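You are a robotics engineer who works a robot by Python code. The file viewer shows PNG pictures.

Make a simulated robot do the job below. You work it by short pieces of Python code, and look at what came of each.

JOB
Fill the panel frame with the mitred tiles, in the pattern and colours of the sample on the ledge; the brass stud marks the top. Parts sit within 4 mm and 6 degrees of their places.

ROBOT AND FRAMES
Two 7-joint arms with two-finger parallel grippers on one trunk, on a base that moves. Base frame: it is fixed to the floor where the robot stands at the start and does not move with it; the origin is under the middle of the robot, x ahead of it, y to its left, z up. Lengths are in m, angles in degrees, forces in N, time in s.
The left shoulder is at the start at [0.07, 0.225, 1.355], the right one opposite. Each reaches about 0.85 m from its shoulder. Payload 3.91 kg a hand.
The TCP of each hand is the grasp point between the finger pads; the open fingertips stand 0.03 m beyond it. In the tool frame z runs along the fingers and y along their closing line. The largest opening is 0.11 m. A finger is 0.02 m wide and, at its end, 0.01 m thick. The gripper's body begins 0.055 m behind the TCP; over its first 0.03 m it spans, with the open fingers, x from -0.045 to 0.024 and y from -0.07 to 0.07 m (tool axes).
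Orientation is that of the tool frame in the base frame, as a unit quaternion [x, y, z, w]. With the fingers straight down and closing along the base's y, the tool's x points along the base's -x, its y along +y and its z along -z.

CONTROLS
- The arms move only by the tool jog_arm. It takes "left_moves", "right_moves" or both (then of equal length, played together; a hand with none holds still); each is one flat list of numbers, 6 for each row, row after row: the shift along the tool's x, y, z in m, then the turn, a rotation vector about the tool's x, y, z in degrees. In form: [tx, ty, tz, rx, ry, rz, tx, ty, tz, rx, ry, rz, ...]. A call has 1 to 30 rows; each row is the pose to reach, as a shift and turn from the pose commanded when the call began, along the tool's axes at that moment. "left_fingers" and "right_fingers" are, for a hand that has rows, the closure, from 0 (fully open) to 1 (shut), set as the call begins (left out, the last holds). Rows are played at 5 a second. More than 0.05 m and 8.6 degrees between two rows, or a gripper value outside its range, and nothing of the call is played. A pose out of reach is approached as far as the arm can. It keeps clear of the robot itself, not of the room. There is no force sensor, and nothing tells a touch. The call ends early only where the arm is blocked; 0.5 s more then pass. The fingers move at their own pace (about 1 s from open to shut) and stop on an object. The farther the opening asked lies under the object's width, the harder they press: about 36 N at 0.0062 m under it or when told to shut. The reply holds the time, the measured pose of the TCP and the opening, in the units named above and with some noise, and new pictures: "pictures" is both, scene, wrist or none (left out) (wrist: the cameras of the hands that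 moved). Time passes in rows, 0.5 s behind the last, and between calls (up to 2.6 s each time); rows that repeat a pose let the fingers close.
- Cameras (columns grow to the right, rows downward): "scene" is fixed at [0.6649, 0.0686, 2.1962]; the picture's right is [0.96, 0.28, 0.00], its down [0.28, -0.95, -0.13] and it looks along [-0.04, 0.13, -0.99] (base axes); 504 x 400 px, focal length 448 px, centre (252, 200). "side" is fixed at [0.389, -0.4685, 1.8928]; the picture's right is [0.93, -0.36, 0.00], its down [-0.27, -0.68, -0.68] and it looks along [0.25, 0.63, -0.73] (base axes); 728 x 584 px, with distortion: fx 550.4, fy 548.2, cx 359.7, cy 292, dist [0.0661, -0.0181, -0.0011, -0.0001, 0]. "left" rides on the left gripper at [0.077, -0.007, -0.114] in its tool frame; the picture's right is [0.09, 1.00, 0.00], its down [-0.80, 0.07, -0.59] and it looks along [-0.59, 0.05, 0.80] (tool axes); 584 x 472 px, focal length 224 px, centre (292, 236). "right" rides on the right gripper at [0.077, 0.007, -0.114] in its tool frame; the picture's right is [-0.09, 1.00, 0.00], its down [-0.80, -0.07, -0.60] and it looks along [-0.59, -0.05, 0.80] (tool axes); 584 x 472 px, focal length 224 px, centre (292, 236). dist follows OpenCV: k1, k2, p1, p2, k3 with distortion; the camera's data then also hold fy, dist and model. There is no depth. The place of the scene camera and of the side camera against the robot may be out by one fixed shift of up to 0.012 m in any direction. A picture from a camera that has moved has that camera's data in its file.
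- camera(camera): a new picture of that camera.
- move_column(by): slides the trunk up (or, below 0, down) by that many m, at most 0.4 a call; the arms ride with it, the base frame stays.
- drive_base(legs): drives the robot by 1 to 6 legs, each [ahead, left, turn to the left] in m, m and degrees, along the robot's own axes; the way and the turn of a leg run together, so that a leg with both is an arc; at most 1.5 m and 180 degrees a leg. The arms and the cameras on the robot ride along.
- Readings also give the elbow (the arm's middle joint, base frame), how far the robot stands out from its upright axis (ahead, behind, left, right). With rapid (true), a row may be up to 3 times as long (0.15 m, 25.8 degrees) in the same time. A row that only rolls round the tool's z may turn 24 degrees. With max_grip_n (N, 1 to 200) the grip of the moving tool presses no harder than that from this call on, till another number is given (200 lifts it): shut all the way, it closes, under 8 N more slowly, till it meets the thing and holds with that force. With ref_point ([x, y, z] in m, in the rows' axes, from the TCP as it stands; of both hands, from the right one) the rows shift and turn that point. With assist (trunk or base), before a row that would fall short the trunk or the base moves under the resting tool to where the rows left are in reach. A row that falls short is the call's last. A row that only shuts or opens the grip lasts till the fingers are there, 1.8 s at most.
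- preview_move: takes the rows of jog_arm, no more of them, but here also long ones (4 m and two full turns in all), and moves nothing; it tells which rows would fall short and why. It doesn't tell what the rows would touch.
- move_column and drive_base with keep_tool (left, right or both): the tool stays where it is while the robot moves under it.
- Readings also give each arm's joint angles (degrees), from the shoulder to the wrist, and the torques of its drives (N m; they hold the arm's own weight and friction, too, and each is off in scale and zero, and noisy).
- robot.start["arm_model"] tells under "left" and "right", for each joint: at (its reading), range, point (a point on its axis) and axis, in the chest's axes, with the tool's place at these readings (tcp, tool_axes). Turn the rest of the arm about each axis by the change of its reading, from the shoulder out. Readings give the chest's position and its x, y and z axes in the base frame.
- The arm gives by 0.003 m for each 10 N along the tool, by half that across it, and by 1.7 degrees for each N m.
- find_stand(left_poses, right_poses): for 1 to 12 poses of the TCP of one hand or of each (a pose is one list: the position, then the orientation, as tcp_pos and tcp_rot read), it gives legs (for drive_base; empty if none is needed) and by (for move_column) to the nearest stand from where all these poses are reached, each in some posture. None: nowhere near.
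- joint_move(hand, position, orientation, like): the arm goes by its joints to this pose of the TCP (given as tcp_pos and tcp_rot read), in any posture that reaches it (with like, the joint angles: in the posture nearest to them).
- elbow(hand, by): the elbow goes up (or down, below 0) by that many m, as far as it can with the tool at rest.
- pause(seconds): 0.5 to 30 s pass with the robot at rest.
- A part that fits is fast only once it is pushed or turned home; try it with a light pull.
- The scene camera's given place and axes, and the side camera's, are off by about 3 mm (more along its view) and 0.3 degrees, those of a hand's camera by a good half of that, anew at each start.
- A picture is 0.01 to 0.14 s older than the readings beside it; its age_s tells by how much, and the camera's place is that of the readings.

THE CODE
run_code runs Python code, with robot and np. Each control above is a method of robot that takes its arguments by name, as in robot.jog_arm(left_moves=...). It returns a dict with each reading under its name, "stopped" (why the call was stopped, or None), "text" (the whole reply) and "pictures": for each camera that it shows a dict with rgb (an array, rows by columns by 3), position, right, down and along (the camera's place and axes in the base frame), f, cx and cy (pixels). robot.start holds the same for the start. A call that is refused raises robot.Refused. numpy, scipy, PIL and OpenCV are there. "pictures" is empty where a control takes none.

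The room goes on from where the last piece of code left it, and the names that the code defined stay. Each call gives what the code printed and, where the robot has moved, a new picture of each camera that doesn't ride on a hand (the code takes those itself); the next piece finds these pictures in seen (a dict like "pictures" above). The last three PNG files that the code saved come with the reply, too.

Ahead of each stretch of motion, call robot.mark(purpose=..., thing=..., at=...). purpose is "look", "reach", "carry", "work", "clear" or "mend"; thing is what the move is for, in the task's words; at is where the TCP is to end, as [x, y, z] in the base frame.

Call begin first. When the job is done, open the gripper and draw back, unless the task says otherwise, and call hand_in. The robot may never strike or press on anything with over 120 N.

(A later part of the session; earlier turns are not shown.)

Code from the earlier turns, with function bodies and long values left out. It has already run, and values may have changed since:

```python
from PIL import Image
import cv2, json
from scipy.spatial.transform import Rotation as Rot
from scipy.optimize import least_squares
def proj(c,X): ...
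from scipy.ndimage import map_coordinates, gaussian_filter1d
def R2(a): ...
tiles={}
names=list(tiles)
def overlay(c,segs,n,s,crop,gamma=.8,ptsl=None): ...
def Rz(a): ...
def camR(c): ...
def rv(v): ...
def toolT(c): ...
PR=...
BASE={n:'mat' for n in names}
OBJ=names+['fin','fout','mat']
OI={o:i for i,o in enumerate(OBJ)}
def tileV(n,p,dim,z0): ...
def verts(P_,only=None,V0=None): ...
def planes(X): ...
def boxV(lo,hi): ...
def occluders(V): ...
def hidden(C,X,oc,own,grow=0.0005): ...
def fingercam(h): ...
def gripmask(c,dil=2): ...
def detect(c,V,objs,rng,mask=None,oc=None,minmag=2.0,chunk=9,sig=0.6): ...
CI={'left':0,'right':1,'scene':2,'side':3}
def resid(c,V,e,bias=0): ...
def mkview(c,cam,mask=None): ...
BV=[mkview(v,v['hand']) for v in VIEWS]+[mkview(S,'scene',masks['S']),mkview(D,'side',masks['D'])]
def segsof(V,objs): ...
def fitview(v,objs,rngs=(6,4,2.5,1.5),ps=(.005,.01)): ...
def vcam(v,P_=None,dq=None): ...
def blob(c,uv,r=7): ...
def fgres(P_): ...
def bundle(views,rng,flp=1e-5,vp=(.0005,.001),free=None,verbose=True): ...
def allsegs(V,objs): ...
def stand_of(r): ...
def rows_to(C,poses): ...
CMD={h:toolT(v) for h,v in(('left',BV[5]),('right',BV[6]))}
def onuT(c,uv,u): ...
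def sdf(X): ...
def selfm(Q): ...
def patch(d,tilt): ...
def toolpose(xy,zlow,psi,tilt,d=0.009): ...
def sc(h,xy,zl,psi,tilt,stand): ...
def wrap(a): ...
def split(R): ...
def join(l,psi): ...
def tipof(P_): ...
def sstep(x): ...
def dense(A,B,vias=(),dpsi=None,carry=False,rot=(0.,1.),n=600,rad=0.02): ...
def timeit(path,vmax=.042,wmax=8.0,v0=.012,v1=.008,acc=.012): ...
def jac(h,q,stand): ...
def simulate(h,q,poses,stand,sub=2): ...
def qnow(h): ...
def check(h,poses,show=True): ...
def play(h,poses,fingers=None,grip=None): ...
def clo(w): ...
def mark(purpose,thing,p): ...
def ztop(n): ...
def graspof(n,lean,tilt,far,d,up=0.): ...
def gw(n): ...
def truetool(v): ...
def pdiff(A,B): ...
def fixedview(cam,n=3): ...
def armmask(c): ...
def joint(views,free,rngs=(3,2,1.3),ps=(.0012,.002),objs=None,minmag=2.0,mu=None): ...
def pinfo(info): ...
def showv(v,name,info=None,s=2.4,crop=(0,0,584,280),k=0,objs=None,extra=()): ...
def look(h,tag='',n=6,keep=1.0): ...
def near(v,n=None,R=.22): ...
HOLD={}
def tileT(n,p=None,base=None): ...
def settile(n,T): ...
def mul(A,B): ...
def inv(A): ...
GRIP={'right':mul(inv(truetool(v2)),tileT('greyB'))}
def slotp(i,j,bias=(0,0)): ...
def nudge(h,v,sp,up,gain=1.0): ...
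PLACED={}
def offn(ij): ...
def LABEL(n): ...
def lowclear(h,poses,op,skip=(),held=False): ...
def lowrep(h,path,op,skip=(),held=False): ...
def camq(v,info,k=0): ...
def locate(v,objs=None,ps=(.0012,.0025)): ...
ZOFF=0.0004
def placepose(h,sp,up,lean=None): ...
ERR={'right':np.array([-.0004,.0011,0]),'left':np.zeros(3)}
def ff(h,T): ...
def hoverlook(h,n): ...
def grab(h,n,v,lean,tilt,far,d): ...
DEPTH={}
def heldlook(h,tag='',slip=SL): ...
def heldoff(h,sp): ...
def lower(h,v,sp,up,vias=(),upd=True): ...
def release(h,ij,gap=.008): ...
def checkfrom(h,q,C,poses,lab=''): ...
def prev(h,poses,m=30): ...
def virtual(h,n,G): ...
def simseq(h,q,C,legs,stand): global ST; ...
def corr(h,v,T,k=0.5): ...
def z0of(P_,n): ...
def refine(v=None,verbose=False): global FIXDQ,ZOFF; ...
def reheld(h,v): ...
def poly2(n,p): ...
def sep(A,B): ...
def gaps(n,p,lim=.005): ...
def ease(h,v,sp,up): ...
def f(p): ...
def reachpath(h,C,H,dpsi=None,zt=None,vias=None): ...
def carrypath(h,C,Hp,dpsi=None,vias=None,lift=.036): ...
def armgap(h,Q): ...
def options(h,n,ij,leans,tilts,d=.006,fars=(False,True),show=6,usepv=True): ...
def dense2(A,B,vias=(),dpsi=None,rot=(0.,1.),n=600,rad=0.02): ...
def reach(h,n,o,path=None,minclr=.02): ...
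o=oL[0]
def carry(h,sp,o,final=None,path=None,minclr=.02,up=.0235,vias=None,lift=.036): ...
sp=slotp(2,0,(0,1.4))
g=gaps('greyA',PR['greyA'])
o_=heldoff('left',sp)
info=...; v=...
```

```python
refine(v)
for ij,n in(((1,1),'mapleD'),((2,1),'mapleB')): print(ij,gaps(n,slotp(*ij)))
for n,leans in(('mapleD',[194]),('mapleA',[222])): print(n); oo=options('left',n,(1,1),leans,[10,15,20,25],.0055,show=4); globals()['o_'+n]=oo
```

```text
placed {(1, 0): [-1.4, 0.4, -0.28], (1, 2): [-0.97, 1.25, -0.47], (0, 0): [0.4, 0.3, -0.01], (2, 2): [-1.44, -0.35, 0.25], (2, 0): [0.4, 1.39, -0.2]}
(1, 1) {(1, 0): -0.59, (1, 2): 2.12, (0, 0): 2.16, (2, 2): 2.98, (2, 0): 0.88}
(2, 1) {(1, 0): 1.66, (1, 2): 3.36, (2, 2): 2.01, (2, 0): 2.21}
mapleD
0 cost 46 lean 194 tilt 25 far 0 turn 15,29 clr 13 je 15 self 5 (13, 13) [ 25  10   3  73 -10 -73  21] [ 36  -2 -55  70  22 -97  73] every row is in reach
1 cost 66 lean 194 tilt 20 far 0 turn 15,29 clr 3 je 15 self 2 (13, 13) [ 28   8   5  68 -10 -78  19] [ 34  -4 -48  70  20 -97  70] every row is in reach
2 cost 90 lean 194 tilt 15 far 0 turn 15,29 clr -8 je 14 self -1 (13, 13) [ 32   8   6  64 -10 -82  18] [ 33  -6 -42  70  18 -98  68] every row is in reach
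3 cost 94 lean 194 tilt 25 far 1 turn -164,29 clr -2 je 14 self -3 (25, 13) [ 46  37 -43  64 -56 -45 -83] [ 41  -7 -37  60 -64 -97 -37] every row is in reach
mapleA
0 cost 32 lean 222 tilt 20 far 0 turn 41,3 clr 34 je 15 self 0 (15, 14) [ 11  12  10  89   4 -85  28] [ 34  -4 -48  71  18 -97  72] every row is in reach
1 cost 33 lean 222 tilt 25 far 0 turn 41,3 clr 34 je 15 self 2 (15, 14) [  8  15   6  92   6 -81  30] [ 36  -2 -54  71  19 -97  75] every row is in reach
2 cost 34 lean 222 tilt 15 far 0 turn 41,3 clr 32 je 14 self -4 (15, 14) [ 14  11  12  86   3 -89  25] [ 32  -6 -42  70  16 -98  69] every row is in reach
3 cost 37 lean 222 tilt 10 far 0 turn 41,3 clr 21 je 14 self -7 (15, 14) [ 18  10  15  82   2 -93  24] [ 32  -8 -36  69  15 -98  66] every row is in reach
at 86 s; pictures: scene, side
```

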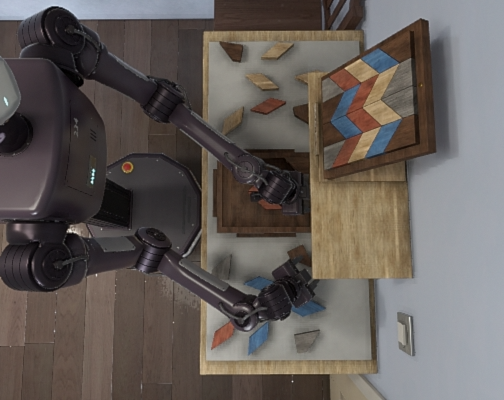

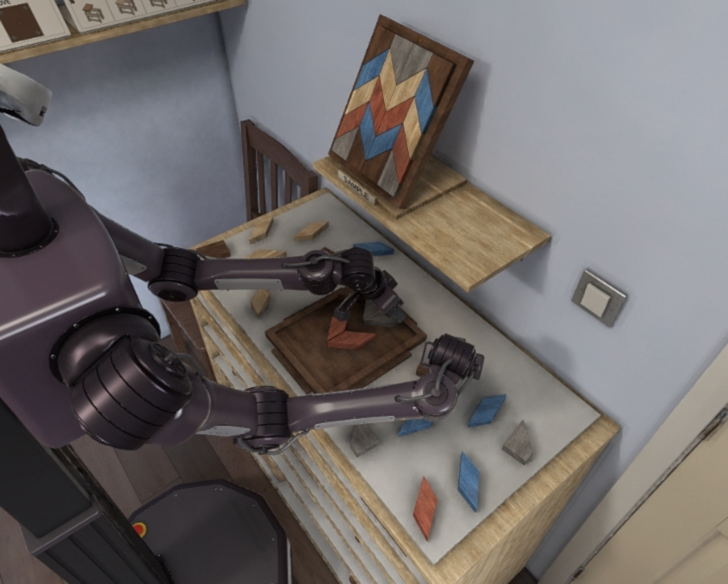

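```python
ERR['left']=np.array([-.0002,-.0002,.0017])
def pick(h,n,o,path=None,minclr=.02):
    v,info=reach(h,n,o,path,minclr); return grab(h,n,v,o['lean'],o['tilt'],o['far'],o['d'])
o=o_mapleA[0]; v,info=pick('left','mapleA',o)
sp=slotp(1,1,(-1.0,.9)); print(gaps('mapleA',sp))
v,info=carry('left',sp,o); refine(v); reheld('left',v); showv(v,'a.png',info); print(gaps('mapleA',PR['mapleA']),DEPTH)
```

```text
left 15 rows; sim end [ 12.  13.  10.  91.   4. -87.  27.] err 0.0002 clr min 34 end 99 jm 16 self 2 | every row is in reach
  low gap 10.0 mm to mapleA at 100%
  arm gap 0.083 at grasp 56.0 mm to mapleD
  t 90.4 stopped None q [ 12.  12.  10.  91.   6. -88.  25.] open 0.0544 dp [0.5 1.1 2.4] dR [-0.24 -0.21 -0.33] zs 1.3486
  hover cam n147 med 0.32 in 0.61 cam n147 med 0.19 in 0.72 mapleA n41 med 0.27 moved [ 0.   0.  -5.4] true-cmd (array([1.08, 0.56, 1.63]), array([-0.29, -0.09, -0.28]))
  t 91.3 stopped None q [ 11.  12.   9.  90.   6. -85.  26.] open 0.0544 dp [-1.1  0.2  2.7] dR [-0.13 -0.09 -0.12] zs 1.3486
  at cam n151 med 0.20 in 0.72 n42 med 0.22 moved [-0.1  0.1  3.6] true-G (array([-0.93, -0.64,  0.61]), array([0.18, 0.07, 0.15]))
  t 93.1 stopped None q [ 11.  12.   9.  90.   6. -86.  26.] open 0.0338 dp [ 0.7 -0.7  2.3] dR [-0.14  0.02 -0.21] zs 1.3486
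  closed mapleA n33 med0.30 sd[0.13 0.11 1.99 0.13 2.57 2.61] in tool [ 6.7  0.2 36.4] depth 4.3
{(1, 0): 0.76, (1, 2): 0.77, (0, 0): 2.23, (2, 2): 2.91, (2, 0): 2.22}
left 14 rows; sim end [  35.   -4.  -48.   72.   19. -100.   70.] err 0.0002 clr min 43 end 43 jm 13 self 0 | every row is in reach
  low gap 2.7 mm to redC at 100%
  arm gap 0.107 every row is in reach
Traceback (most recent call last):
  File "code73", line 7, in <module>
    v,info=carry('left',sp,o); refine(v); reheld('left',v); showv(v,'a.png',info); print(gaps('mapleA',PR['mapleA']),DEPTH)
           ~~~~~^^^^^^^^^^^^^
  File "code69", line 7, in carry
    assert ok and c.min()>minclr and g>.003 and ag>.015 and t=='every row is in reach','path'
           ^^^^^^^^^^^^^^^^^^^^^^^^^^^^^^^^^^^^^^^^^^^^^^^^^^^^^^^^^^^^^^^^^^^^^^^^^^^
AssertionError: path
at 93 s; pictures: scene, side
```

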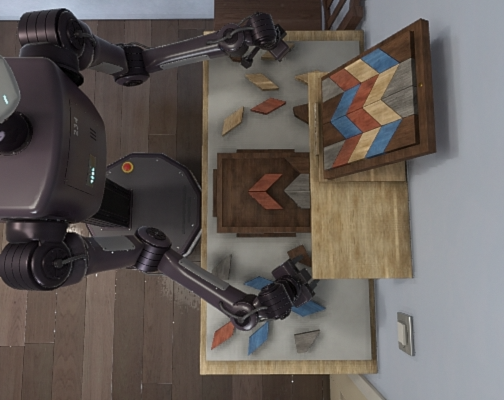

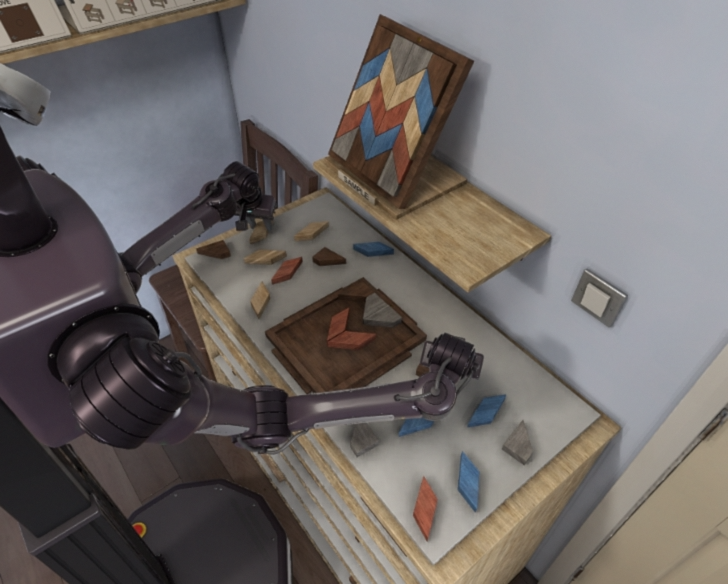

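```python
_lowrep=lowrep
def lowrep(h,path,op,skip=(),held=False): return _lowrep(h,[(p+ERR[h],R) for p,R in path],op,skip,held)
v,info=carry('left',sp,o); refine(v); reheld('left',v); showv(v,'a.png',info); print(gaps('mapleA',PR['mapleA']),gaps('mapleA',sp),heldoff('left',sp))
```

```text
left 14 rows; sim end [  35.   -4.  -48.   72.   19. -100.   70.] err 0.0002 clr min 43 end 43 jm 13 self 0 | every row is in reach
  low gap 4.4 mm to redC at 100%
  arm gap 0.107 every row is in reach
  t 96.9 stopped None q [  35.   -3.  -48.   73.   20. -101.   70.] open 0.0338 dp [ 1.2 -0.8  1.5] dR [ 0.34 -0.06 -0.27] zs 1.3488
  held cam n318 med 0.17 in 0.73 | n34 med 0.08 slip [-0.  -0.2 -2.5  0.3  2.1 -2.4] true-cmd [ 1.03 -1.38  1.9 ]
  off [ 1.29 -1.34 -0.51 23.98  0.29 -0.2 ] {(1, 0): -1.22, (1, 2): 2.73, (0, 0): 2.42, (2, 2): 3.03, (2, 0): 0.5}
  placed {(1, 0): [0.02, 0.35, -0.18], (1, 2): [-0.91, 1.33, -0.43], (0, 0): [0.34, 0.19, -0.28], (2, 2): [-1.32, -0.66, 0.42], (2, 0): [0.58, 1.4, -0.15]}
{(1, 0): -0.19, (1, 2): 2.83, (0, 0): 2.47, (2, 2): 3.11, (2, 0): 0.66} {(1, 0): 1.86, (1, 2): 0.88, (0, 0): 2.13, (2, 2): 3.18, (2, 0): 2.37} [ 1.16 -1.45 -0.48 24.17  0.31 -0.25]
at 97 s; pictures: scene, side, a.png
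```

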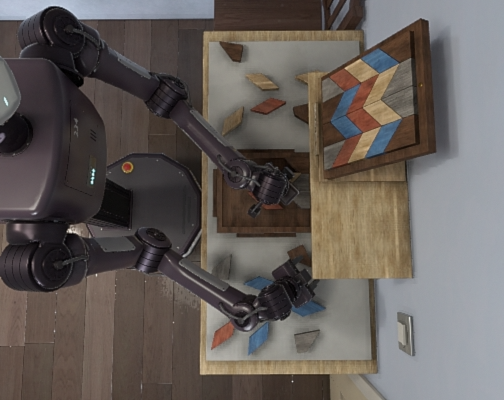

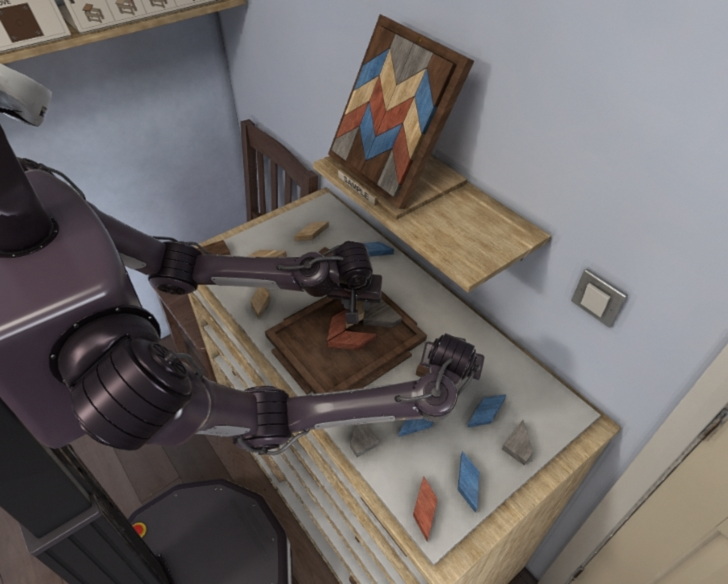

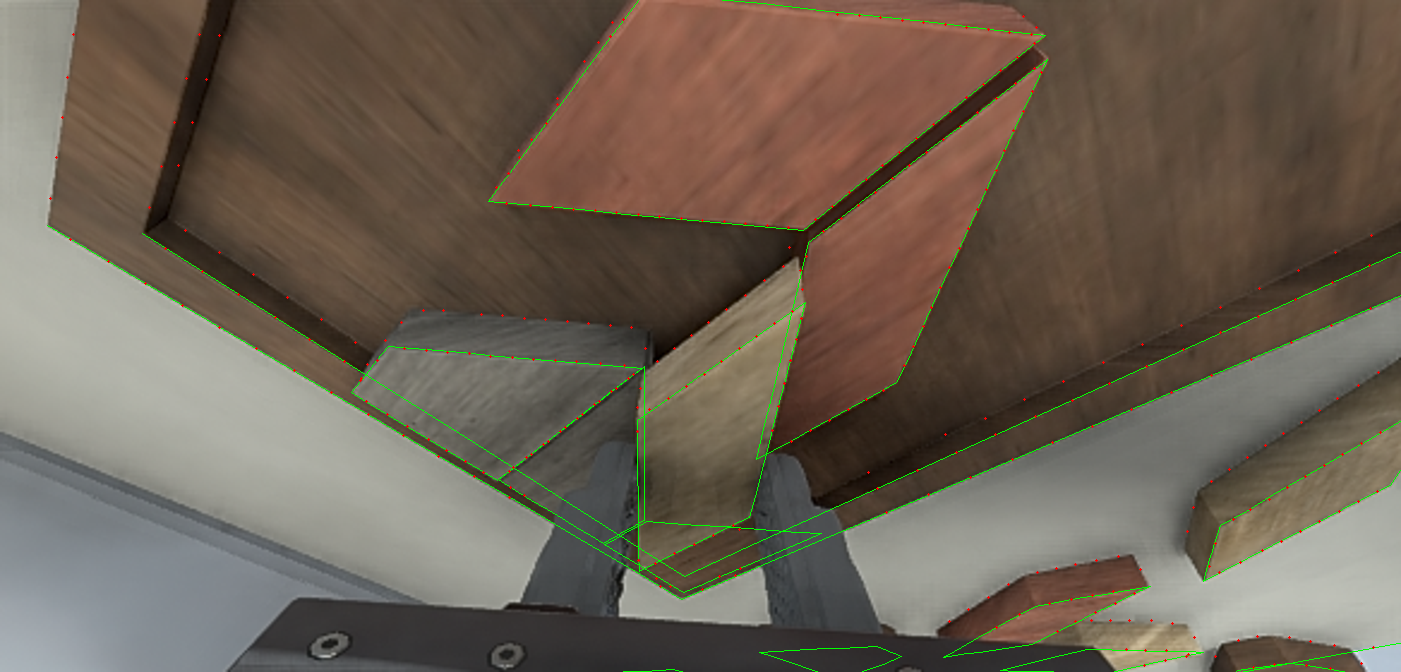

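```python
print([ (i,w.get('tag')) for i,w in enumerate(BV)])
w=[x for x in BV if x.get('tag')=='released greyA'][0]; V=verts(PR)
def allsegs(V,objs): return [(V[OI[o]][a],V[OI[o]][b],(0,255,0) if a>3 and b>3 else (0,255,255)) for o in objs for a,b in[(4,5),(5,6),(6,7),(7,4),(0,1),(1,2),(2,3),(3,0),(0,4),(1,5),(2,6),(3,7)]]
W_=Image.new('RGB',(1400,1000)); cr=(320,70,420,215)
W_.paste(overlay(vcam(w),[],None,6.8,cr,.55),(0,0)); W_.paste(overlay(vcam(w),allsegs(V,['greyB']),None,6.8,cr,.55),(700,0)); W_.save('a.png')
W_=Image.new('RGB',(1400,1000)); cr=(195,115,295,245)
W_.paste(overlay(vcam(v),[],None,7,cr,.55),(0,0)); W_.paste(overlay(vcam(v),allsegs(V,['greyB']),None,7,cr,.55),(700,0)); W_.save('b.png')
```

```text
[(0, 'start'), (1, 'start'), (2, ''), (3, ''), (4, ''), (5, 'drive'), (6, 'drive'), (7, 'hover greyB 2'), (8, 'over slot'), (9, 'released greyB'), (10, 'released redC'), (11, 'over slot'), (12, 'over slot'), (13, 'hover greyA'), (14, 'over slot'), (15, 'released greyA'), (16, 'over slot'), (17, None), (18, None)]
at 97 s; pictures: a.png, b.png
```

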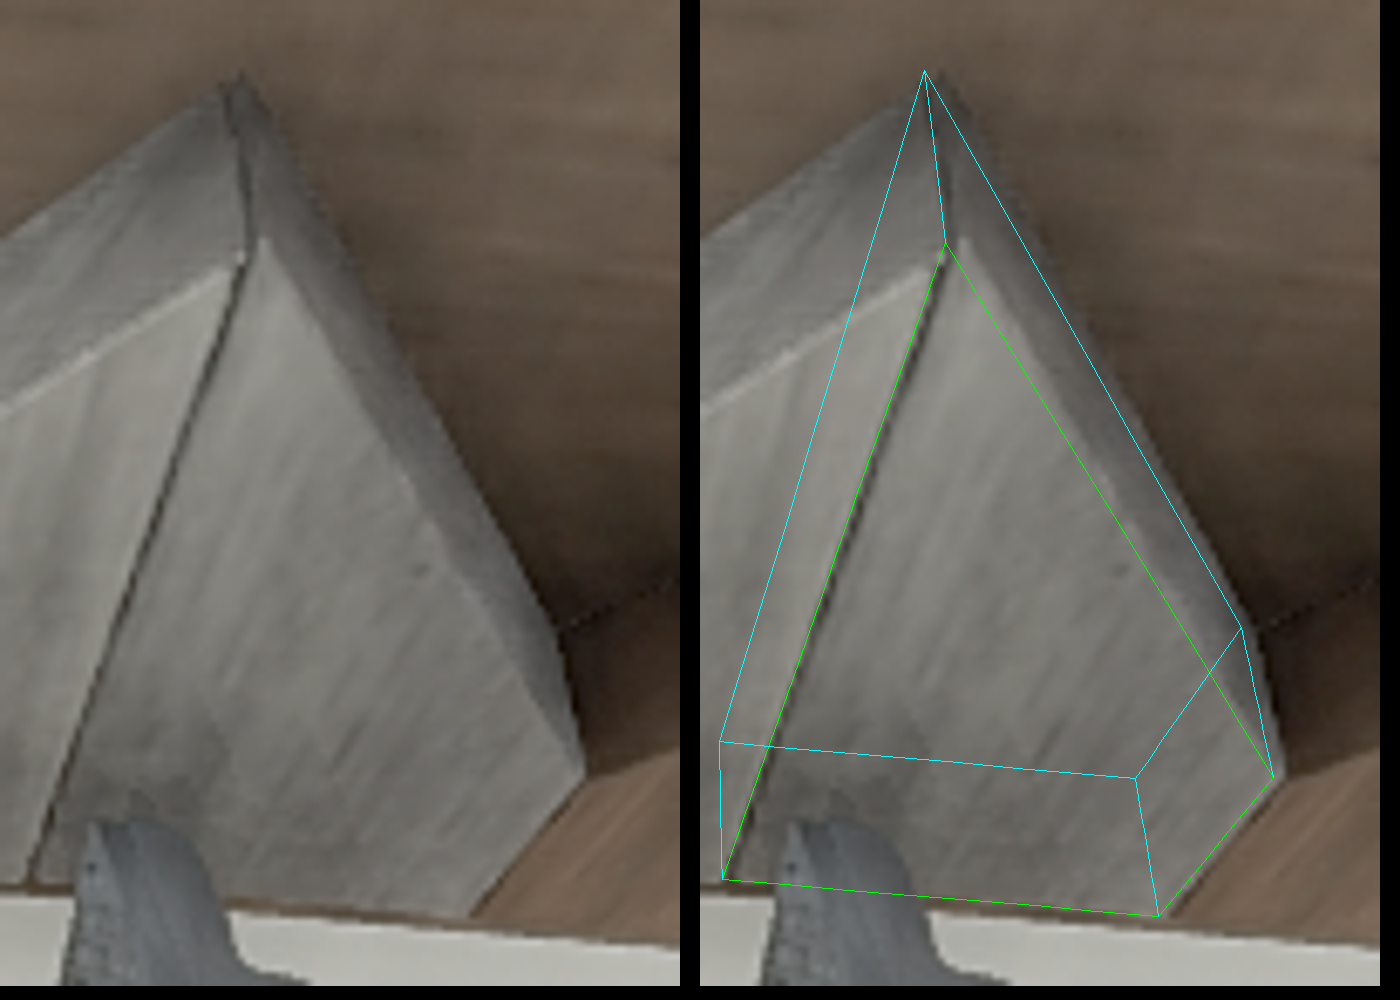

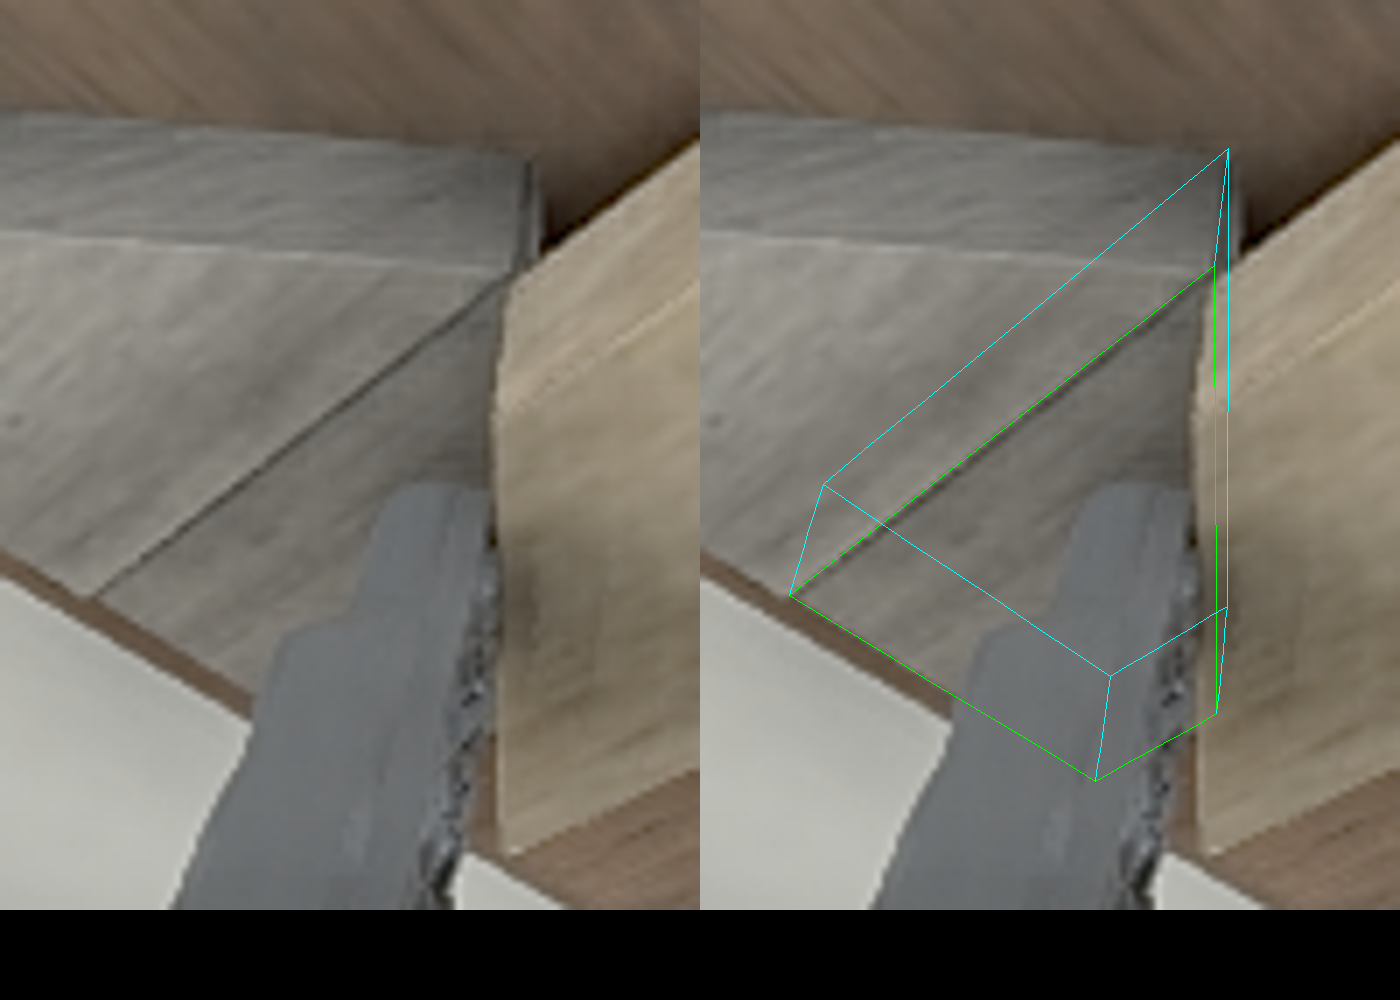

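```python
def detect(c,V,objs,rng,mask=None,oc=None,minmag=2.0,chunk=9,sig=0.6):
    oc=oc or occluders(V); C=c['position']; Rc_=camR(c); img=c['rgb'].astype(np.float32); H,W=img.shape[:2]; out=[]
    ds=np.arange(-rng-3.5,rng+3.51,0.125); ok=np.abs(ds)<=rng; inframe=[m for m in names if BASE[m]=='frame' and m not in HOLD.values()]
    for o in objs:
        X8=V[OI[o]]; N,dd=planes(X8); vis=(N@C-dd)>0; E=[]
        for i in range(4):
            j=(i+1)%4
            if o=='mat':
                if not(i==1): E.append((i+4,j+4,1))
            elif o=='fin':
                E.append((i+4,j+4,0))
                if not vis[i]: E.append((i,j,0))
            else:
                m=(X8[i]+X8[j])/2
                if (m-C)@Rc_[2]<.02: continue
                a,b,t_=proj(c,np.array([m,m+.02*(X8[j]-X8[i]),(X8[i+4]+X8[j+4])/2])); tg=(b-a)/np.linalg.norm(b-a); wd=abs(tg[0]*(t_-a)[1]-tg[1]*(t_-a)[0])
                if not vis[i]: E.append((i+4,j+4,1))
                elif wd>2.5: E+=[(i,j,1),(i+4,j+4,0)]
                elif o in inframe: E.append((i+4,j+4,-1))
                if o!='fout' and vis[i]!=vis[i-1]: E.append((i,i+4,1))
        for ia,ib,sil in E:
            A,B=X8[ia],X8[ib]; nb=None; gap=1
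            if o in inframe:
                if ia>3:
                    M=(A+B)/2
                    for m in inframe:
                        if m==o: continue
                        Y=V[OI[m]]
                        for k in range(4):
                            A2,B2=Y[4+k],Y[4+(k+1)%4]; d_=(A2+B2)/2-M
                            if np.linalg.norm(d_)<.009 and (B2-A2)@(B-A)<0: nb=(OI[m],4+k,4+(k+1)%4,m); gap=d_@N[ia-4]
                elif ib==ia+4:
                    if any(np.linalg.norm(V[OI[m]][:4]-A,axis=1).min()<.005 for m in inframe if m!=o): continue
            if sil<0 and nb is None: continue
            ts=np.linspace(0,1,400); X=A+ts[:,None]*(B-A); fr=(X-C)@Rc_[2]>.03
            if fr.sum()<5: continue
            ts=ts[fr]; p=proj(c,X[fr]); s=np.r_[0,np.cumsum(np.linalg.norm(np.diff(p,axis=0),axis=1))]
            if s[-1]<9: continue
            ts=np.interp(np.arange(2.5,min(s[-1]-2.5,4000),1.0),s,ts); X=A+ts[:,None]*(B-A); p=proj(c,X)
            g=(p[:,0]>5)&(p[:,0]<W-5)&(p[:,1]>5)&(p[:,1]<H-5)
            if o=='fout' and ia<4: g&=(ts<.17)|(ts>.83)
            if mask is not None: g[g]&=~mask[p[g,1].astype(int),p[g,0].astype(int)]
            if g.any(): g[g]&=~hidden(C,X[g],oc,'rim' if o=='fout' or(o=='fin' and ia>3) else o)
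            if o=='fin' and g.any() and inframe:   # rim edges right beside a laid tile are not told from the seam
                ks,Np,dp=oc; m_=np.array([k in inframe for k in ks]); g[g]&=(np.einsum('kfi,ni->nkf',Np[m_],X[g]+[0,0,.001])-dp[m_]).max(2).min(1)>.004
            if o in inframe and ia<4 and ib<4 and g.any():
                ks,Np,dp=oc; m_=np.array([k!=o and k not in('ledge','sample') for k in ks]); g[g]&=(np.einsum('kfi,ni->nkf',Np[m_],X[g]+[0,0,.003])-dp[m_]).max(2).min(1)>.005
            if g.sum()<4: continue
            idx=np.where(g)[0]; runs=np.split(idx,np.where(np.diff(idx)>1)[0]+1)
            tg=proj(c,X+1e-4*(B-A))-p; tg/=np.linalg.norm(tg,axis=1)[:,None]; nr=np.c_[tg[:,1],-tg[:,0]]
            if nb is not None:
                A2,B2=V[nb[0]][nb[1]],V[nb[0]][nb[2]]; t2=(X-A2)@(B2-A2)/((B2-A2)@(B2-A2)); p2=proj(c,A2+t2[:,None]*(B2-A2))
                outw=np.sign(((proj(c,X+1e-4*N[ia-4])-p)*nr).sum(1)); gpx=((p2-p)*nr).sum(1)*outw
            for run in runs:
                if len(run)<4: continue
                for ch in np.array_split(run,max(1,round(len(run)/(chunk if o in tiles else 2*chunk)))):
                    k=ch[len(ch)//2]; seam=nb is not None and gpx[k]<2.8; p0=(p+p2)/2 if seam else p
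                    q=p0[ch][:,None]+ds[None,:,None]*nr[ch][:,None]-.5
                    prof=cv2.remap(img,q[...,0].astype(np.float32),q[...,1].astype(np.float32),cv2.INTER_CUBIC).mean(0)
                    if seam:
                        lum=prof.mean(1); sm=gaussian_filter1d(lum,4,mode='nearest'); w_=18; gk=np.zeros(len(ds)); gk[w_:-w_]=np.minimum(sm[:-2*w_],sm[2*w_:])-sm[w_:-w_]
                        gk2=-gaussian_filter1d(np.log(lum+10),7,order=2,mode='nearest')*-1
                        pk=np.where(ok[1:-1]&(gk2[1:-1]>gk2[:-2])&(gk2[1:-1]>=gk2[2:])&(gk[1:-1]>3))[0]+1
                        if not len(pk): continue
                        j=pk[np.argmax(gk[pk]*np.exp(-.5*(ds[pk]/rng)**2))]
                        out.append((OI[o],ia,ib,ts[k],*(p0[k]+ds[j]*nr[k]),*nr[k],np.hypot(.5,5/gk[j]),0,ds[j],*nb[:3],t2[k])); continue
                    gv=gaussian_filter1d(prof,sig/.125,axis=0,order=1,mode='nearest')/.125; gk=np.linalg.norm(gv,axis=1)
                    m_=ok[1:-1]&(gk[1:-1]>gk[:-2])&(gk[1:-1]>=gk[2:])
                    if nb is not None: m_&=gv[1:-1].sum(1)*outw[k]<0
                    pk=np.where(m_)[0]+1
                    if not len(pk): continue
                    j=pk[np.argmax(gk[pk]*np.exp(-.5*(ds[pk]/rng)**2))]
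                    if gk[j]<minmag: continue
                    d=ds[j]+.0625*(gk[j-1]-gk[j+1])/(gk[j-1]-2*gk[j]+gk[j+1]); sg=np.hypot(.2,3.5/gk[j])*(1 if sil>0 and nb is None else 1.4)
                    out.append((OI[o],ia,ib,ts[k],*(p[k]+d*nr[k]),*nr[k],sg,gv[j].sum()/np.sqrt(3)/gk[j],d,OI[o],ia,ib,ts[k]))
    return np.array(out).reshape(-1,15)
def resid(c,V,e,bias=0):
    o=e[:,0].astype(int); A=V[o,e[:,1].astype(int)];B=V[o,e[:,2].astype(int)]; X=A+e[:,3:4]*(B-A)
    o=e[:,11].astype(int); A=V[o,e[:,12].astype(int)];B=V[o,e[:,13].astype(int)]; X=(X+A+e[:,14:15]*(B-A))/2
    return ((proj(c,X)-e[:,4:6])*e[:,6:8]).sum(1)+bias*e[:,9]
# old views: later-laid tiles must not act as neighbours there
def settled(views,free,rngs=(2,1.3),sg=(.0007,.0007,.008)):
    info=joint(views,{m:sg for m in free},rngs=rngs,ps=(.0012,.0025),objs=[x for x in OBJ if x not in HOLD.values()]); return info
PR['greyB'][:3]=slotp(1,0,(-.2,1.3)); keepA=PR['mapleA'].copy(); PR['mapleA'][:2]=[2,2]
info=settled([w],list(PLACED.values())); PR['mapleA']=keepA; print(pinfo(info),{ij:offn(ij).tolist() for ij in PLACED}); showv(w,'a.png',info,s=3.5,crop=(180,20,580,240))
info=settled([v],list(PLACED.values()),sg=(.0003,.0003,.003)); print({ij:offn(ij).tolist() for ij in PLACED}); reheld('left',v); showv(v,'b.png',info,s=3.5,crop=(100,0,500,260))
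print(gaps('mapleA',sp),gaps('greyB',PR['greyB']),gaps('brownC',PR['brownC']),heldoff('left',sp))
```

```text
greyB n31 med0.14 sd[0.1  0.11 2.06] redC n39 med0.06 sd[0.07 0.08 1.33] brownC n53 med0.25 sd[0.11 0.16 3.66] redB n21 med0.06 sd[0.07 0.09 1.93] greyA n42 med0.19 sd[0.13 0.08 2.19] {(1, 0): [-0.25, 1.4, -0.35], (1, 2): [-0.84, 1.33, -0.36], (0, 0): [0.47, 0.88, 0.17], (2, 2): [-1.31, -0.42, 0.21], (2, 0): [0.76, 1.34, -0.06]}
{(1, 0): [-0.12, 1.46, -0.33], (1, 2): [-0.9, 1.36, -0.33], (0, 0): [0.69, 0.94, 0.15], (2, 2): [-1.32, -0.76, 0.34], (2, 0): [0.68, 1.48, -0.03]}
{(1, 0): 0.83, (1, 2): 1.0, (0, 0): 2.97, (2, 2): 3.22, (2, 0): 2.44} {'top': 1.23, (0, 0): 0.42, (2, 0): 0.96} {'top': 0.49, 'left': 0.02, (1, 0): 0.42} [ 1.13 -1.48 -0.47 24.18  0.32 -0.27]
at 97 s; pictures: a.png, b.png
```

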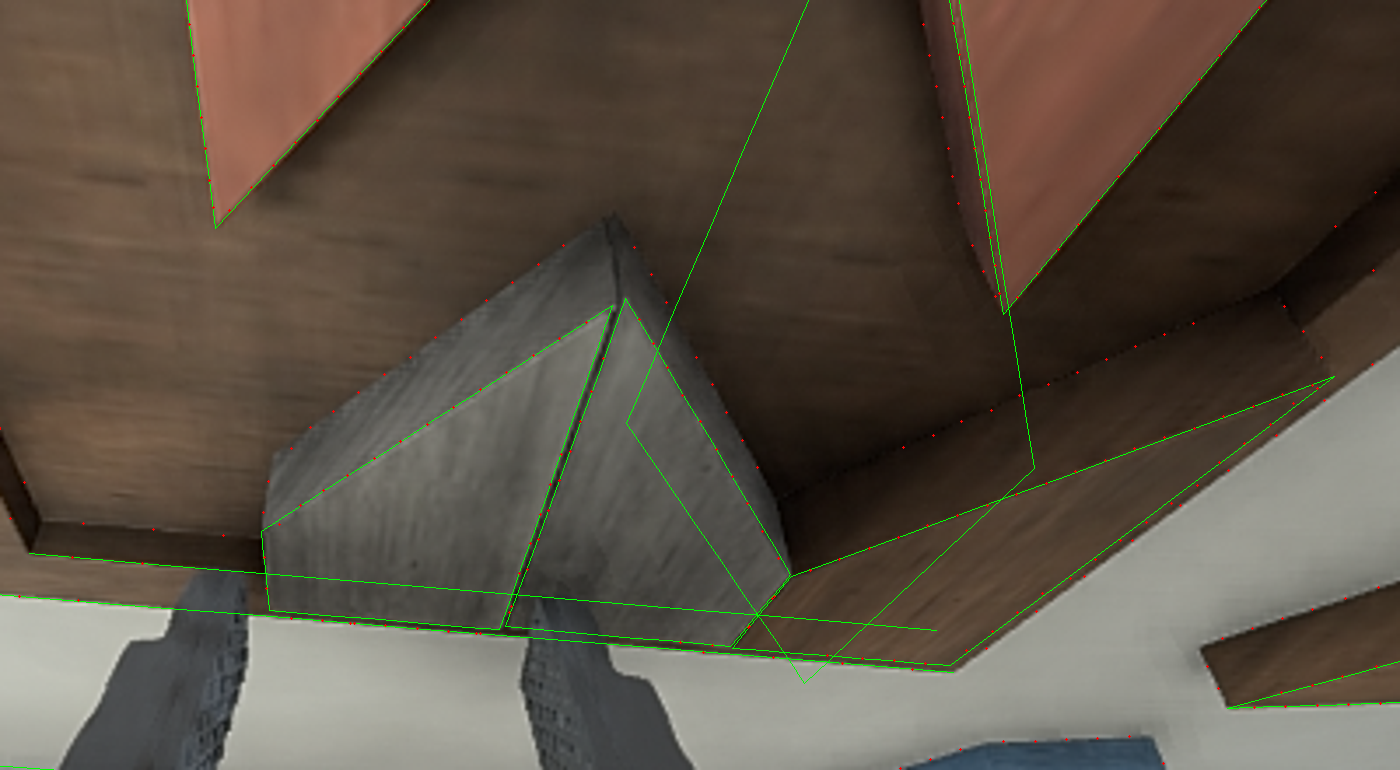

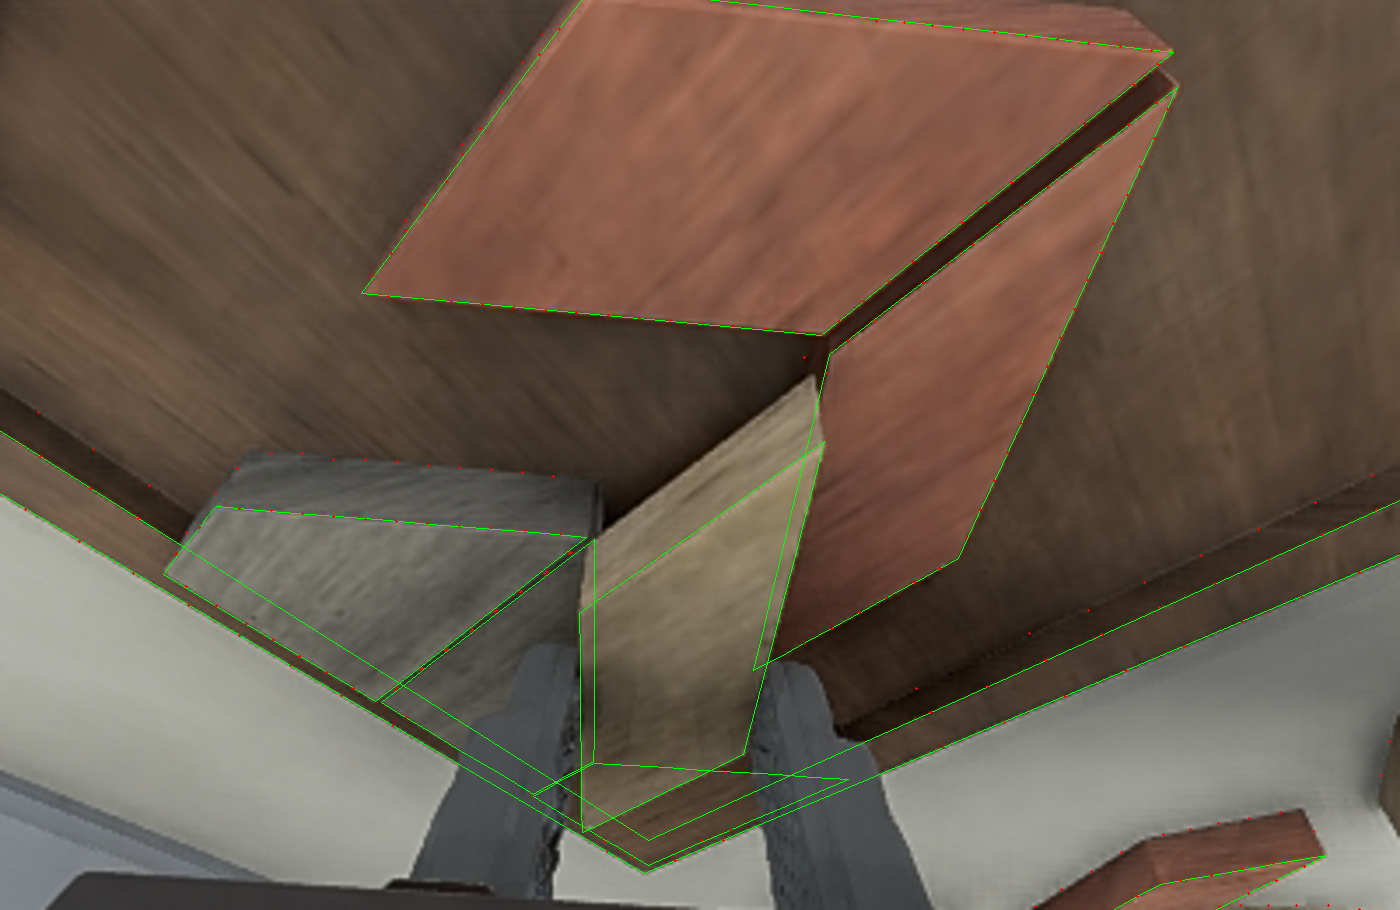

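```python
def runway(h,v,Ts,nrows):
    "tile poses -> tool commands, in even rows"
    Cs=[CMD[h]]+[corr(h,v,mul(T,inv(GRIP[h]))) for T in Ts]; poses=[]
    for A,B,k in zip(Cs[:-1],Cs[1:],nrows):
        for t in np.arange(1,k+1)/k:
            R=A[1]@rv(t*Rot.from_matrix(A[1].T@B[1]).as_rotvec()); x=(1-t)*tipof(A)+t*tipof(B); poses.append((x-.0298*R[:,2],R))
    Q,c,ok=check(h,poses,False); assert ok and c.min()>.012,'preview'
    play(h,poses)
def tpose(h,sp,up,shift=(0,0),roll=None):
    n=HOLD[h]; a=sp[2]+np.pi*np.round((PR[n][2]-sp[2])/np.pi); c=np.array([sp[0]+shift[0],sp[1]+shift[1],PR['fr'][7]+ZOFF+up+PR['dim'][4]/2]); R=Rz(a)
    if roll is not None:
        nv,phi,half=roll; nv=np.r_[nv,0]; E=c+nv*half-[0,0,PR['dim'][4]/2]; Q=rv(np.radians(phi)*np.cross([0,0,1],nv)); c=E+Q@(c-E); R=Q@R
    return c,R
def edgefirst(h,v,sp,nv,gapA,up,push=.0002):
    n=HOLD[h]; GRIP[h]=mul(inv(truetool(v)),tileT(n)); nv=np.array(nv)/np.linalg.norm(nv); half=gw(n)/2; at=lambda s:nv*(gapA-s)
    Ts=[tpose(h,sp,.0215,at(.0026),(nv,7,half)),tpose(h,sp,.0165,at(.0024),(nv,7,half)),tpose(h,sp,.016,at(-push),(nv,7,half)),tpose(h,sp,.0145,at(0),(nv,0,half)),tpose(h,sp,up)]
    runway(h,v,Ts,[2,2,2,2,2]); v,info=heldlook(h,'in slot'); print('  off',heldoff(h,sp)); return v,info
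sp=slotp(1,1,(-1.5,.4)); g=gaps('mapleA',sp); print(g)
v,info=edgefirst('left',v,sp,(-1,1),g[(1,2)]/1000,.0072)
for w in BV: w['objs']=[x for x in w.get('objs',OBJ) if x not in('redC','greyB')]
info2=settled([v],['redC','greyB','redB'],rngs=(3,2,1.3)); reheld('left',v); print({ij:offn(ij).tolist() for ij in PLACED},gaps('mapleA',PR['mapleA']),heldoff('left',sp)); showv(v,'a.png',info,s=3.5,crop=(100,0,500,260))
```

```text
{(1, 0): 0.88, (1, 2): 0.95, (0, 0): 3.68, (2, 2): 2.52, (2, 0): 2.5}
  t 99.2 stopped None q [ 34.  -3. -48.  72.  20. -98.  70.] open 0.0338 dp [1.1 0.7 1.4] dR [-0.14  0.01  0.03] zs 1.3488
  held cam n301 med 0.27 in 0.66 | n32 med 0.09 slip [-0.  -0.1 -0.9  0.2 -1.  -2.3] true-cmd [0.52 0.01 1.75]
  off [ 0.06  0.64  0.33  7.2  -0.33 -0.03]
{(1, 0): [2.94, 1.64, -0.03], (1, 2): [-2.0, 2.57, 0.39], (0, 0): [0.69, 0.94, 0.15], (2, 2): [-1.39, -0.66, 0.45], (2, 0): [0.68, 1.48, -0.03]} {(1, 0): 4.03, (1, 2): 2.13, (0, 0): 3.24, (2, 2): 2.83, (2, 0): 3.29} [-0.35  0.86  0.25  7.39 -0.39 -0.11]
at 99 s; pictures: scene, side, a.png
```

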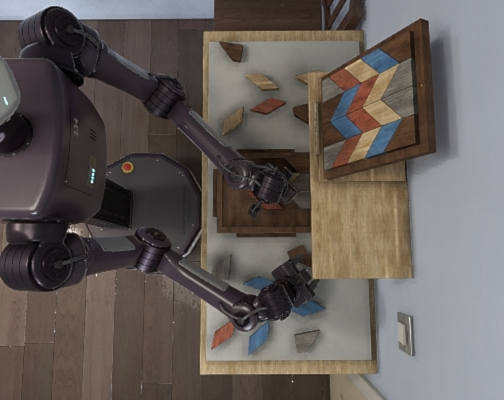

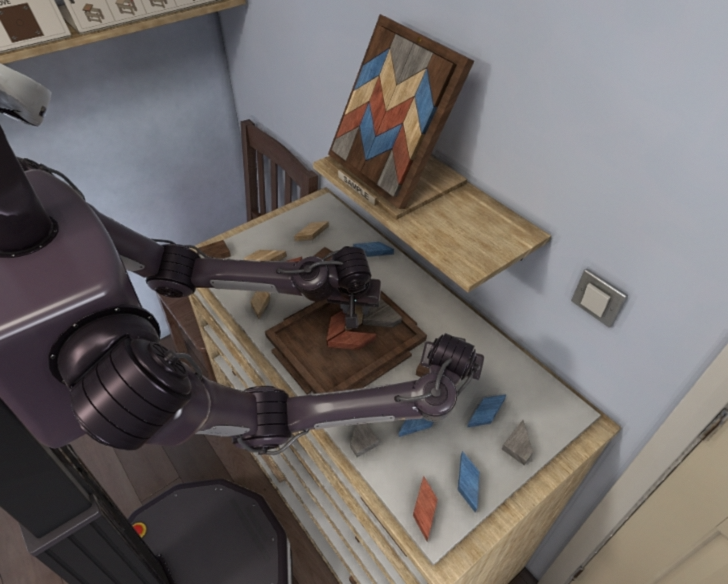

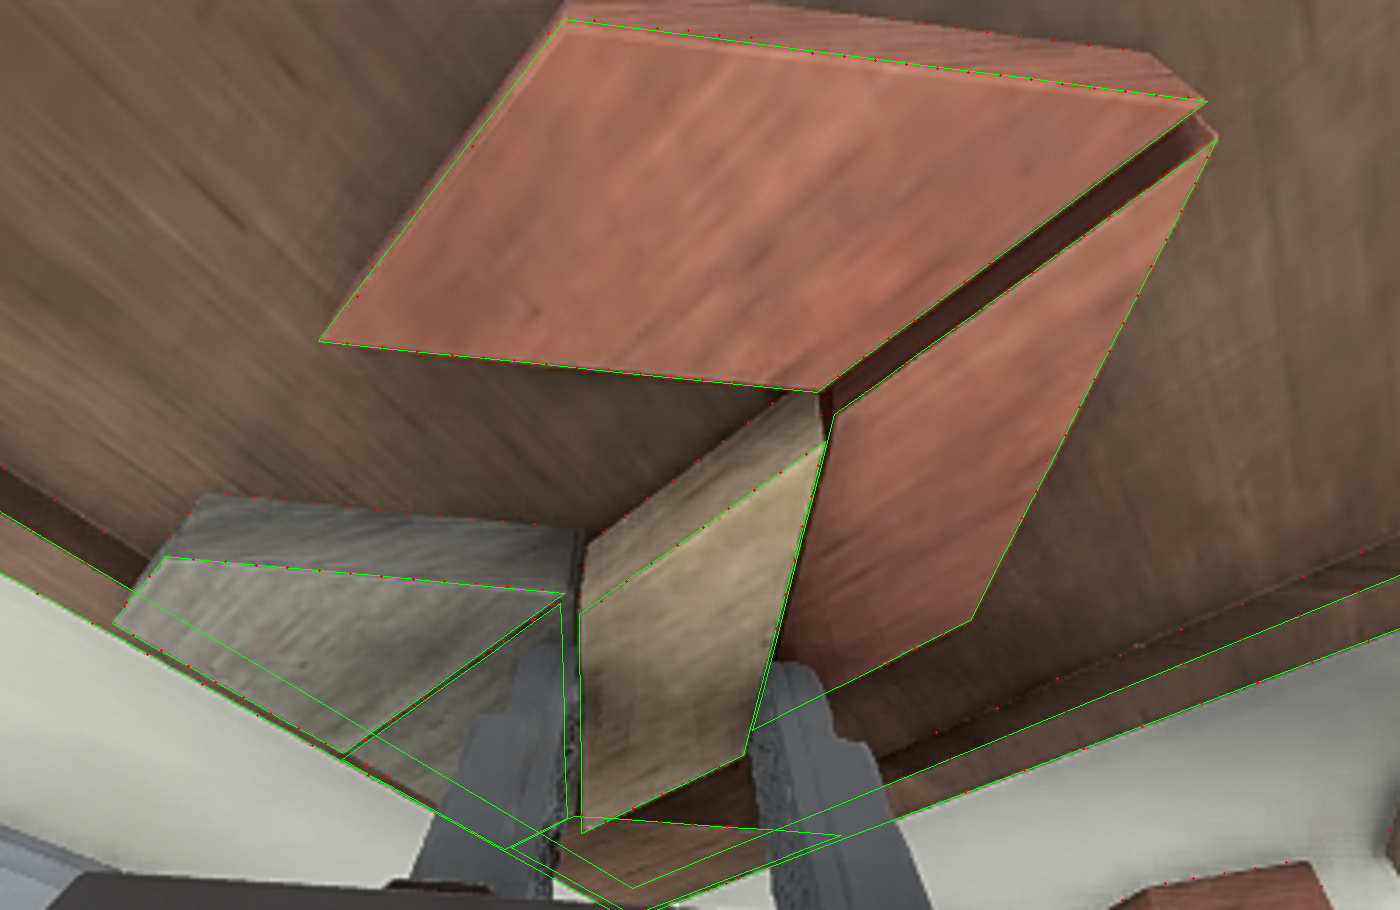

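```python
PR['greyB'][:3]=slotp(1,0,(-.12,1.46))+[0,0,np.radians(-.33)]
def overlaps(V,fn):
    "penetration depths (m) of free laid tiles into rim and neighbours"
    out=[]; f=PR['fr']; laid=[m for m in PLACED.values()]
    for n in fn:
        if n not in laid: continue
        A=V[OI[n]][:4,:2]; L=(A-f[:2])@R2(f[2]); out+=[np.abs(L[:,0]).max()-f[3]/2,np.abs(L[:,1]).max()-f[4]/2]
        ms=[m for m in laid if m!=n and np.abs(PR[m][:2]-PR[n][:2]).max()<.075]
        if not ms: continue
        B=V[[OI[m] for m in ms]][:,:4,:2]; Aa=np.broadcast_to(A,B.shape); s=[]
        for X,Y in((Aa,B),(B,Aa)):
            e=np.roll(X,-1,1)-X; nn=np.stack([e[...,1],-e[...,0]],-1)/np.linalg.norm(e,axis=-1,keepdims=True)
            s.append(np.einsum('mkji,mki->mkj',Y[:,None]-X[:,:,None],nn).min(2).max(1))
        out+=list(-np.maximum(*s))
    return np.maximum(np.array(out),0)
def joint(views,free,rngs=(3,2,1.3),ps=(.0012,.002),objs=None,minmag=2.0,mu=None):
    hv=[v for v in views if v['cam'] in('left','right') and not v.get('locked')]; fn=list(free); sg={n:np.array(list(free[n])+[0]*(6-len(free[n])),float) for n in fn}
    mu=mu or {}; p0={n:mu.get(n,PR[n]).copy() for n in fn}
    for rng in rngs:
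        V0=verts(PR); oc=occluders(V0); es=[detect(vcam(v),V0,(objs or OBJ) if v['cam'] in('left','right') else fn,rng,v['mask'],oc,minmag) for v in views]
        x0=np.concatenate([v['dq'] for v in hv]+[PR[n][sg[n]>0] for n in fn]); nv=6*len(hv)
        def up(x):
            P_=dict(PR); i=nv
            for n in fn: m=sg[n]>0; p=PR[n].copy(); p[m]=x[i:i+m.sum()]; P_[n]=p; i+=m.sum()
            return P_
        def f(x):
            P_=up(x); V=verts(P_,fn,V0); r=[]; k=0; pr=[]
            for v,e in zip(views,es):
                if any(v is w for w in hv): q=x[6*k:6*k+6]; k+=1; d=q-v.get('dq0',0); pr+=[d[:3]/ps[0],d[3:]/ps[1]]
                else: q=v['dq']
                r.append(resid(vcam(v,P_,q),V,e,PR['bias'][CI[v['cam']]])/e[:,8]*(1 if v['cam'] in('left','right') else .7))
            r=np.concatenate(r); c=max(1.5,rng*1.3); r=np.sign(r)*c*np.sqrt(np.log1p((r/c)**2))
            return np.concatenate([r,overlaps(V,fn)/.00012]+pr+[((P_[n]-p0[n])[sg[n]>0]/sg[n][sg[n]>0]) for n in fn])
        rr=least_squares(f,x0,x_scale=.001,max_nfev=12); PR.update(up(rr.x))
        for k,v in enumerate(hv): v['dq']=rr.x[6*k:6*k+6]
    V=verts(PR); cov=np.linalg.inv(rr.jac.T@rr.jac); info={}; i=nv
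    for n in fn:
        m=(sg[n]>0).sum(); rs=np.concatenate([resid(vcam(v),V,e)[e[:,0]==OI[n]] for v,e in zip(views,es)])
        info[n]=dict(n=len(rs),med=float(np.median(np.abs(rs))) if len(rs) else 9,sd=np.sqrt(np.diag(cov)[i:i+m])); i+=m
    info['_es']=es; return info
def near(v,n=None,R=.22):
    p=truetool(v)[0]; return {m:(.0003,.0003,.003) for m in names if m!=n and m not in HOLD.values() and BASE[m]=='mat' and np.linalg.norm(PR[m][:2]-p[:2])<R}
def status(): print('  ',' '.join('%d%d:%+.1f,%+.1f,%+.1f'%(*ij,*offn(ij)) for ij in sorted(PLACED)))
v,info=release('left',(1,1),.005); info=settled([v],['mapleA','redC','redB'],sg=(.0005,.0005,.006)); status(); showv(v,'a.png',info,s=3.5,crop=(100,0,500,260))
print(gaps('mapleB',slotp(2,1)))
for n,leans in(('mapleB',[138]),('mapleC',[217])): print(n); oo=options('left',n,(2,1),leans,[10,15,20,25],.0055,show=3); globals()['o_'+n]=oo
```

```text
t 100.0 stopped None q [ 34.  -4. -48.  72.  20. -98.  70.] open 0.0401 dp [1.5 0.3 1.5] dR [-0.14  0.01  0.03] zs 1.3488
  released cam n366 med 0.13 in 0.82 n35 med 0.09 z 0.5 shift [-0.2  0.7  3.3] off nominal [-2.05  1.95  0.44]
   00:+0.7,+0.9,+0.1 10:-0.1,+1.5,-0.3 11:-1.8,+2.2,+0.5 12:-2.2,+2.7,+0.6 20:+0.7,+1.5,-0.0 22:-1.4,-0.7,+0.4
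{(1, 0): 2.86, (1, 2): 4.96, (2, 2): 2.08, (2, 0): 2.51, (1, 1): 2.9}
mapleB
0 cost 41 lean 138 tilt 15 far 0 turn -87,-3 clr 29 je 7 self -7 (16, 13) [ 14 -13  35  97 -27 -99 -48] [ 24 -14 -19  74 -15 -87  -7] left hand would fall short: row 9, 10, 11, 12, 13, 14, 15, 16, 17, 18, 19, 20, 21, 22, 23,
1 cost 44 lean 138 tilt 20 far 0 turn -87,-3 clr 42 je 5 self -4 (16, 13) [ 16 -17  42  98 -29 -97 -52] [ 20 -14 -18  78 -15 -83  -8] left hand would fall short: row 10, 11, 12, 13, 14, 15, 16, 17, 18, 19, 20, 21, 22, 23, 24
2 cost 46 lean 138 tilt 10 far 1 turn 92,-3 clr 21 je 2 self 31 (17, 13) [  13    5    4   92   53 -103   82] [ 30 -21 -26  63  49 -89 119] left hand would fall short: row 26, 27, 28, 29, 30 (row 26: the arm would meet the robot's
mapleC
0 cost 33 lean 217 tilt 25 far 0 turn -9,-80 clr 46 je 8 self 0 (10, 15) [  2  35 -43 119  25 -93  61] [ 17 -13 -17  82 -17 -79  -9] every row is in reach
1 cost 34 lean 217 tilt 20 far 0 turn -9,-80 clr 43 je 8 self -3 (10, 15) [ -3  28 -34 118  24 -94  52] [ 20 -14 -18  78 -12 -83 -11] left hand would fall short: row 23, 24, 25, 26, 27 (row 23: the arm would meet the robot's
2 cost 37 lean 217 tilt 15 far 0 turn -9,-80 clr 30 je 7 self -7 (10, 15) [ -5  22 -28 117  22 -97  46] [ 23 -15 -20  75 -10 -88 -11] left hand would fall short: row 22, 23, 24, 25, 26, 27 (row 22: the arm would meet the rob
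at 100 s; pictures: scene, side, a.png
```

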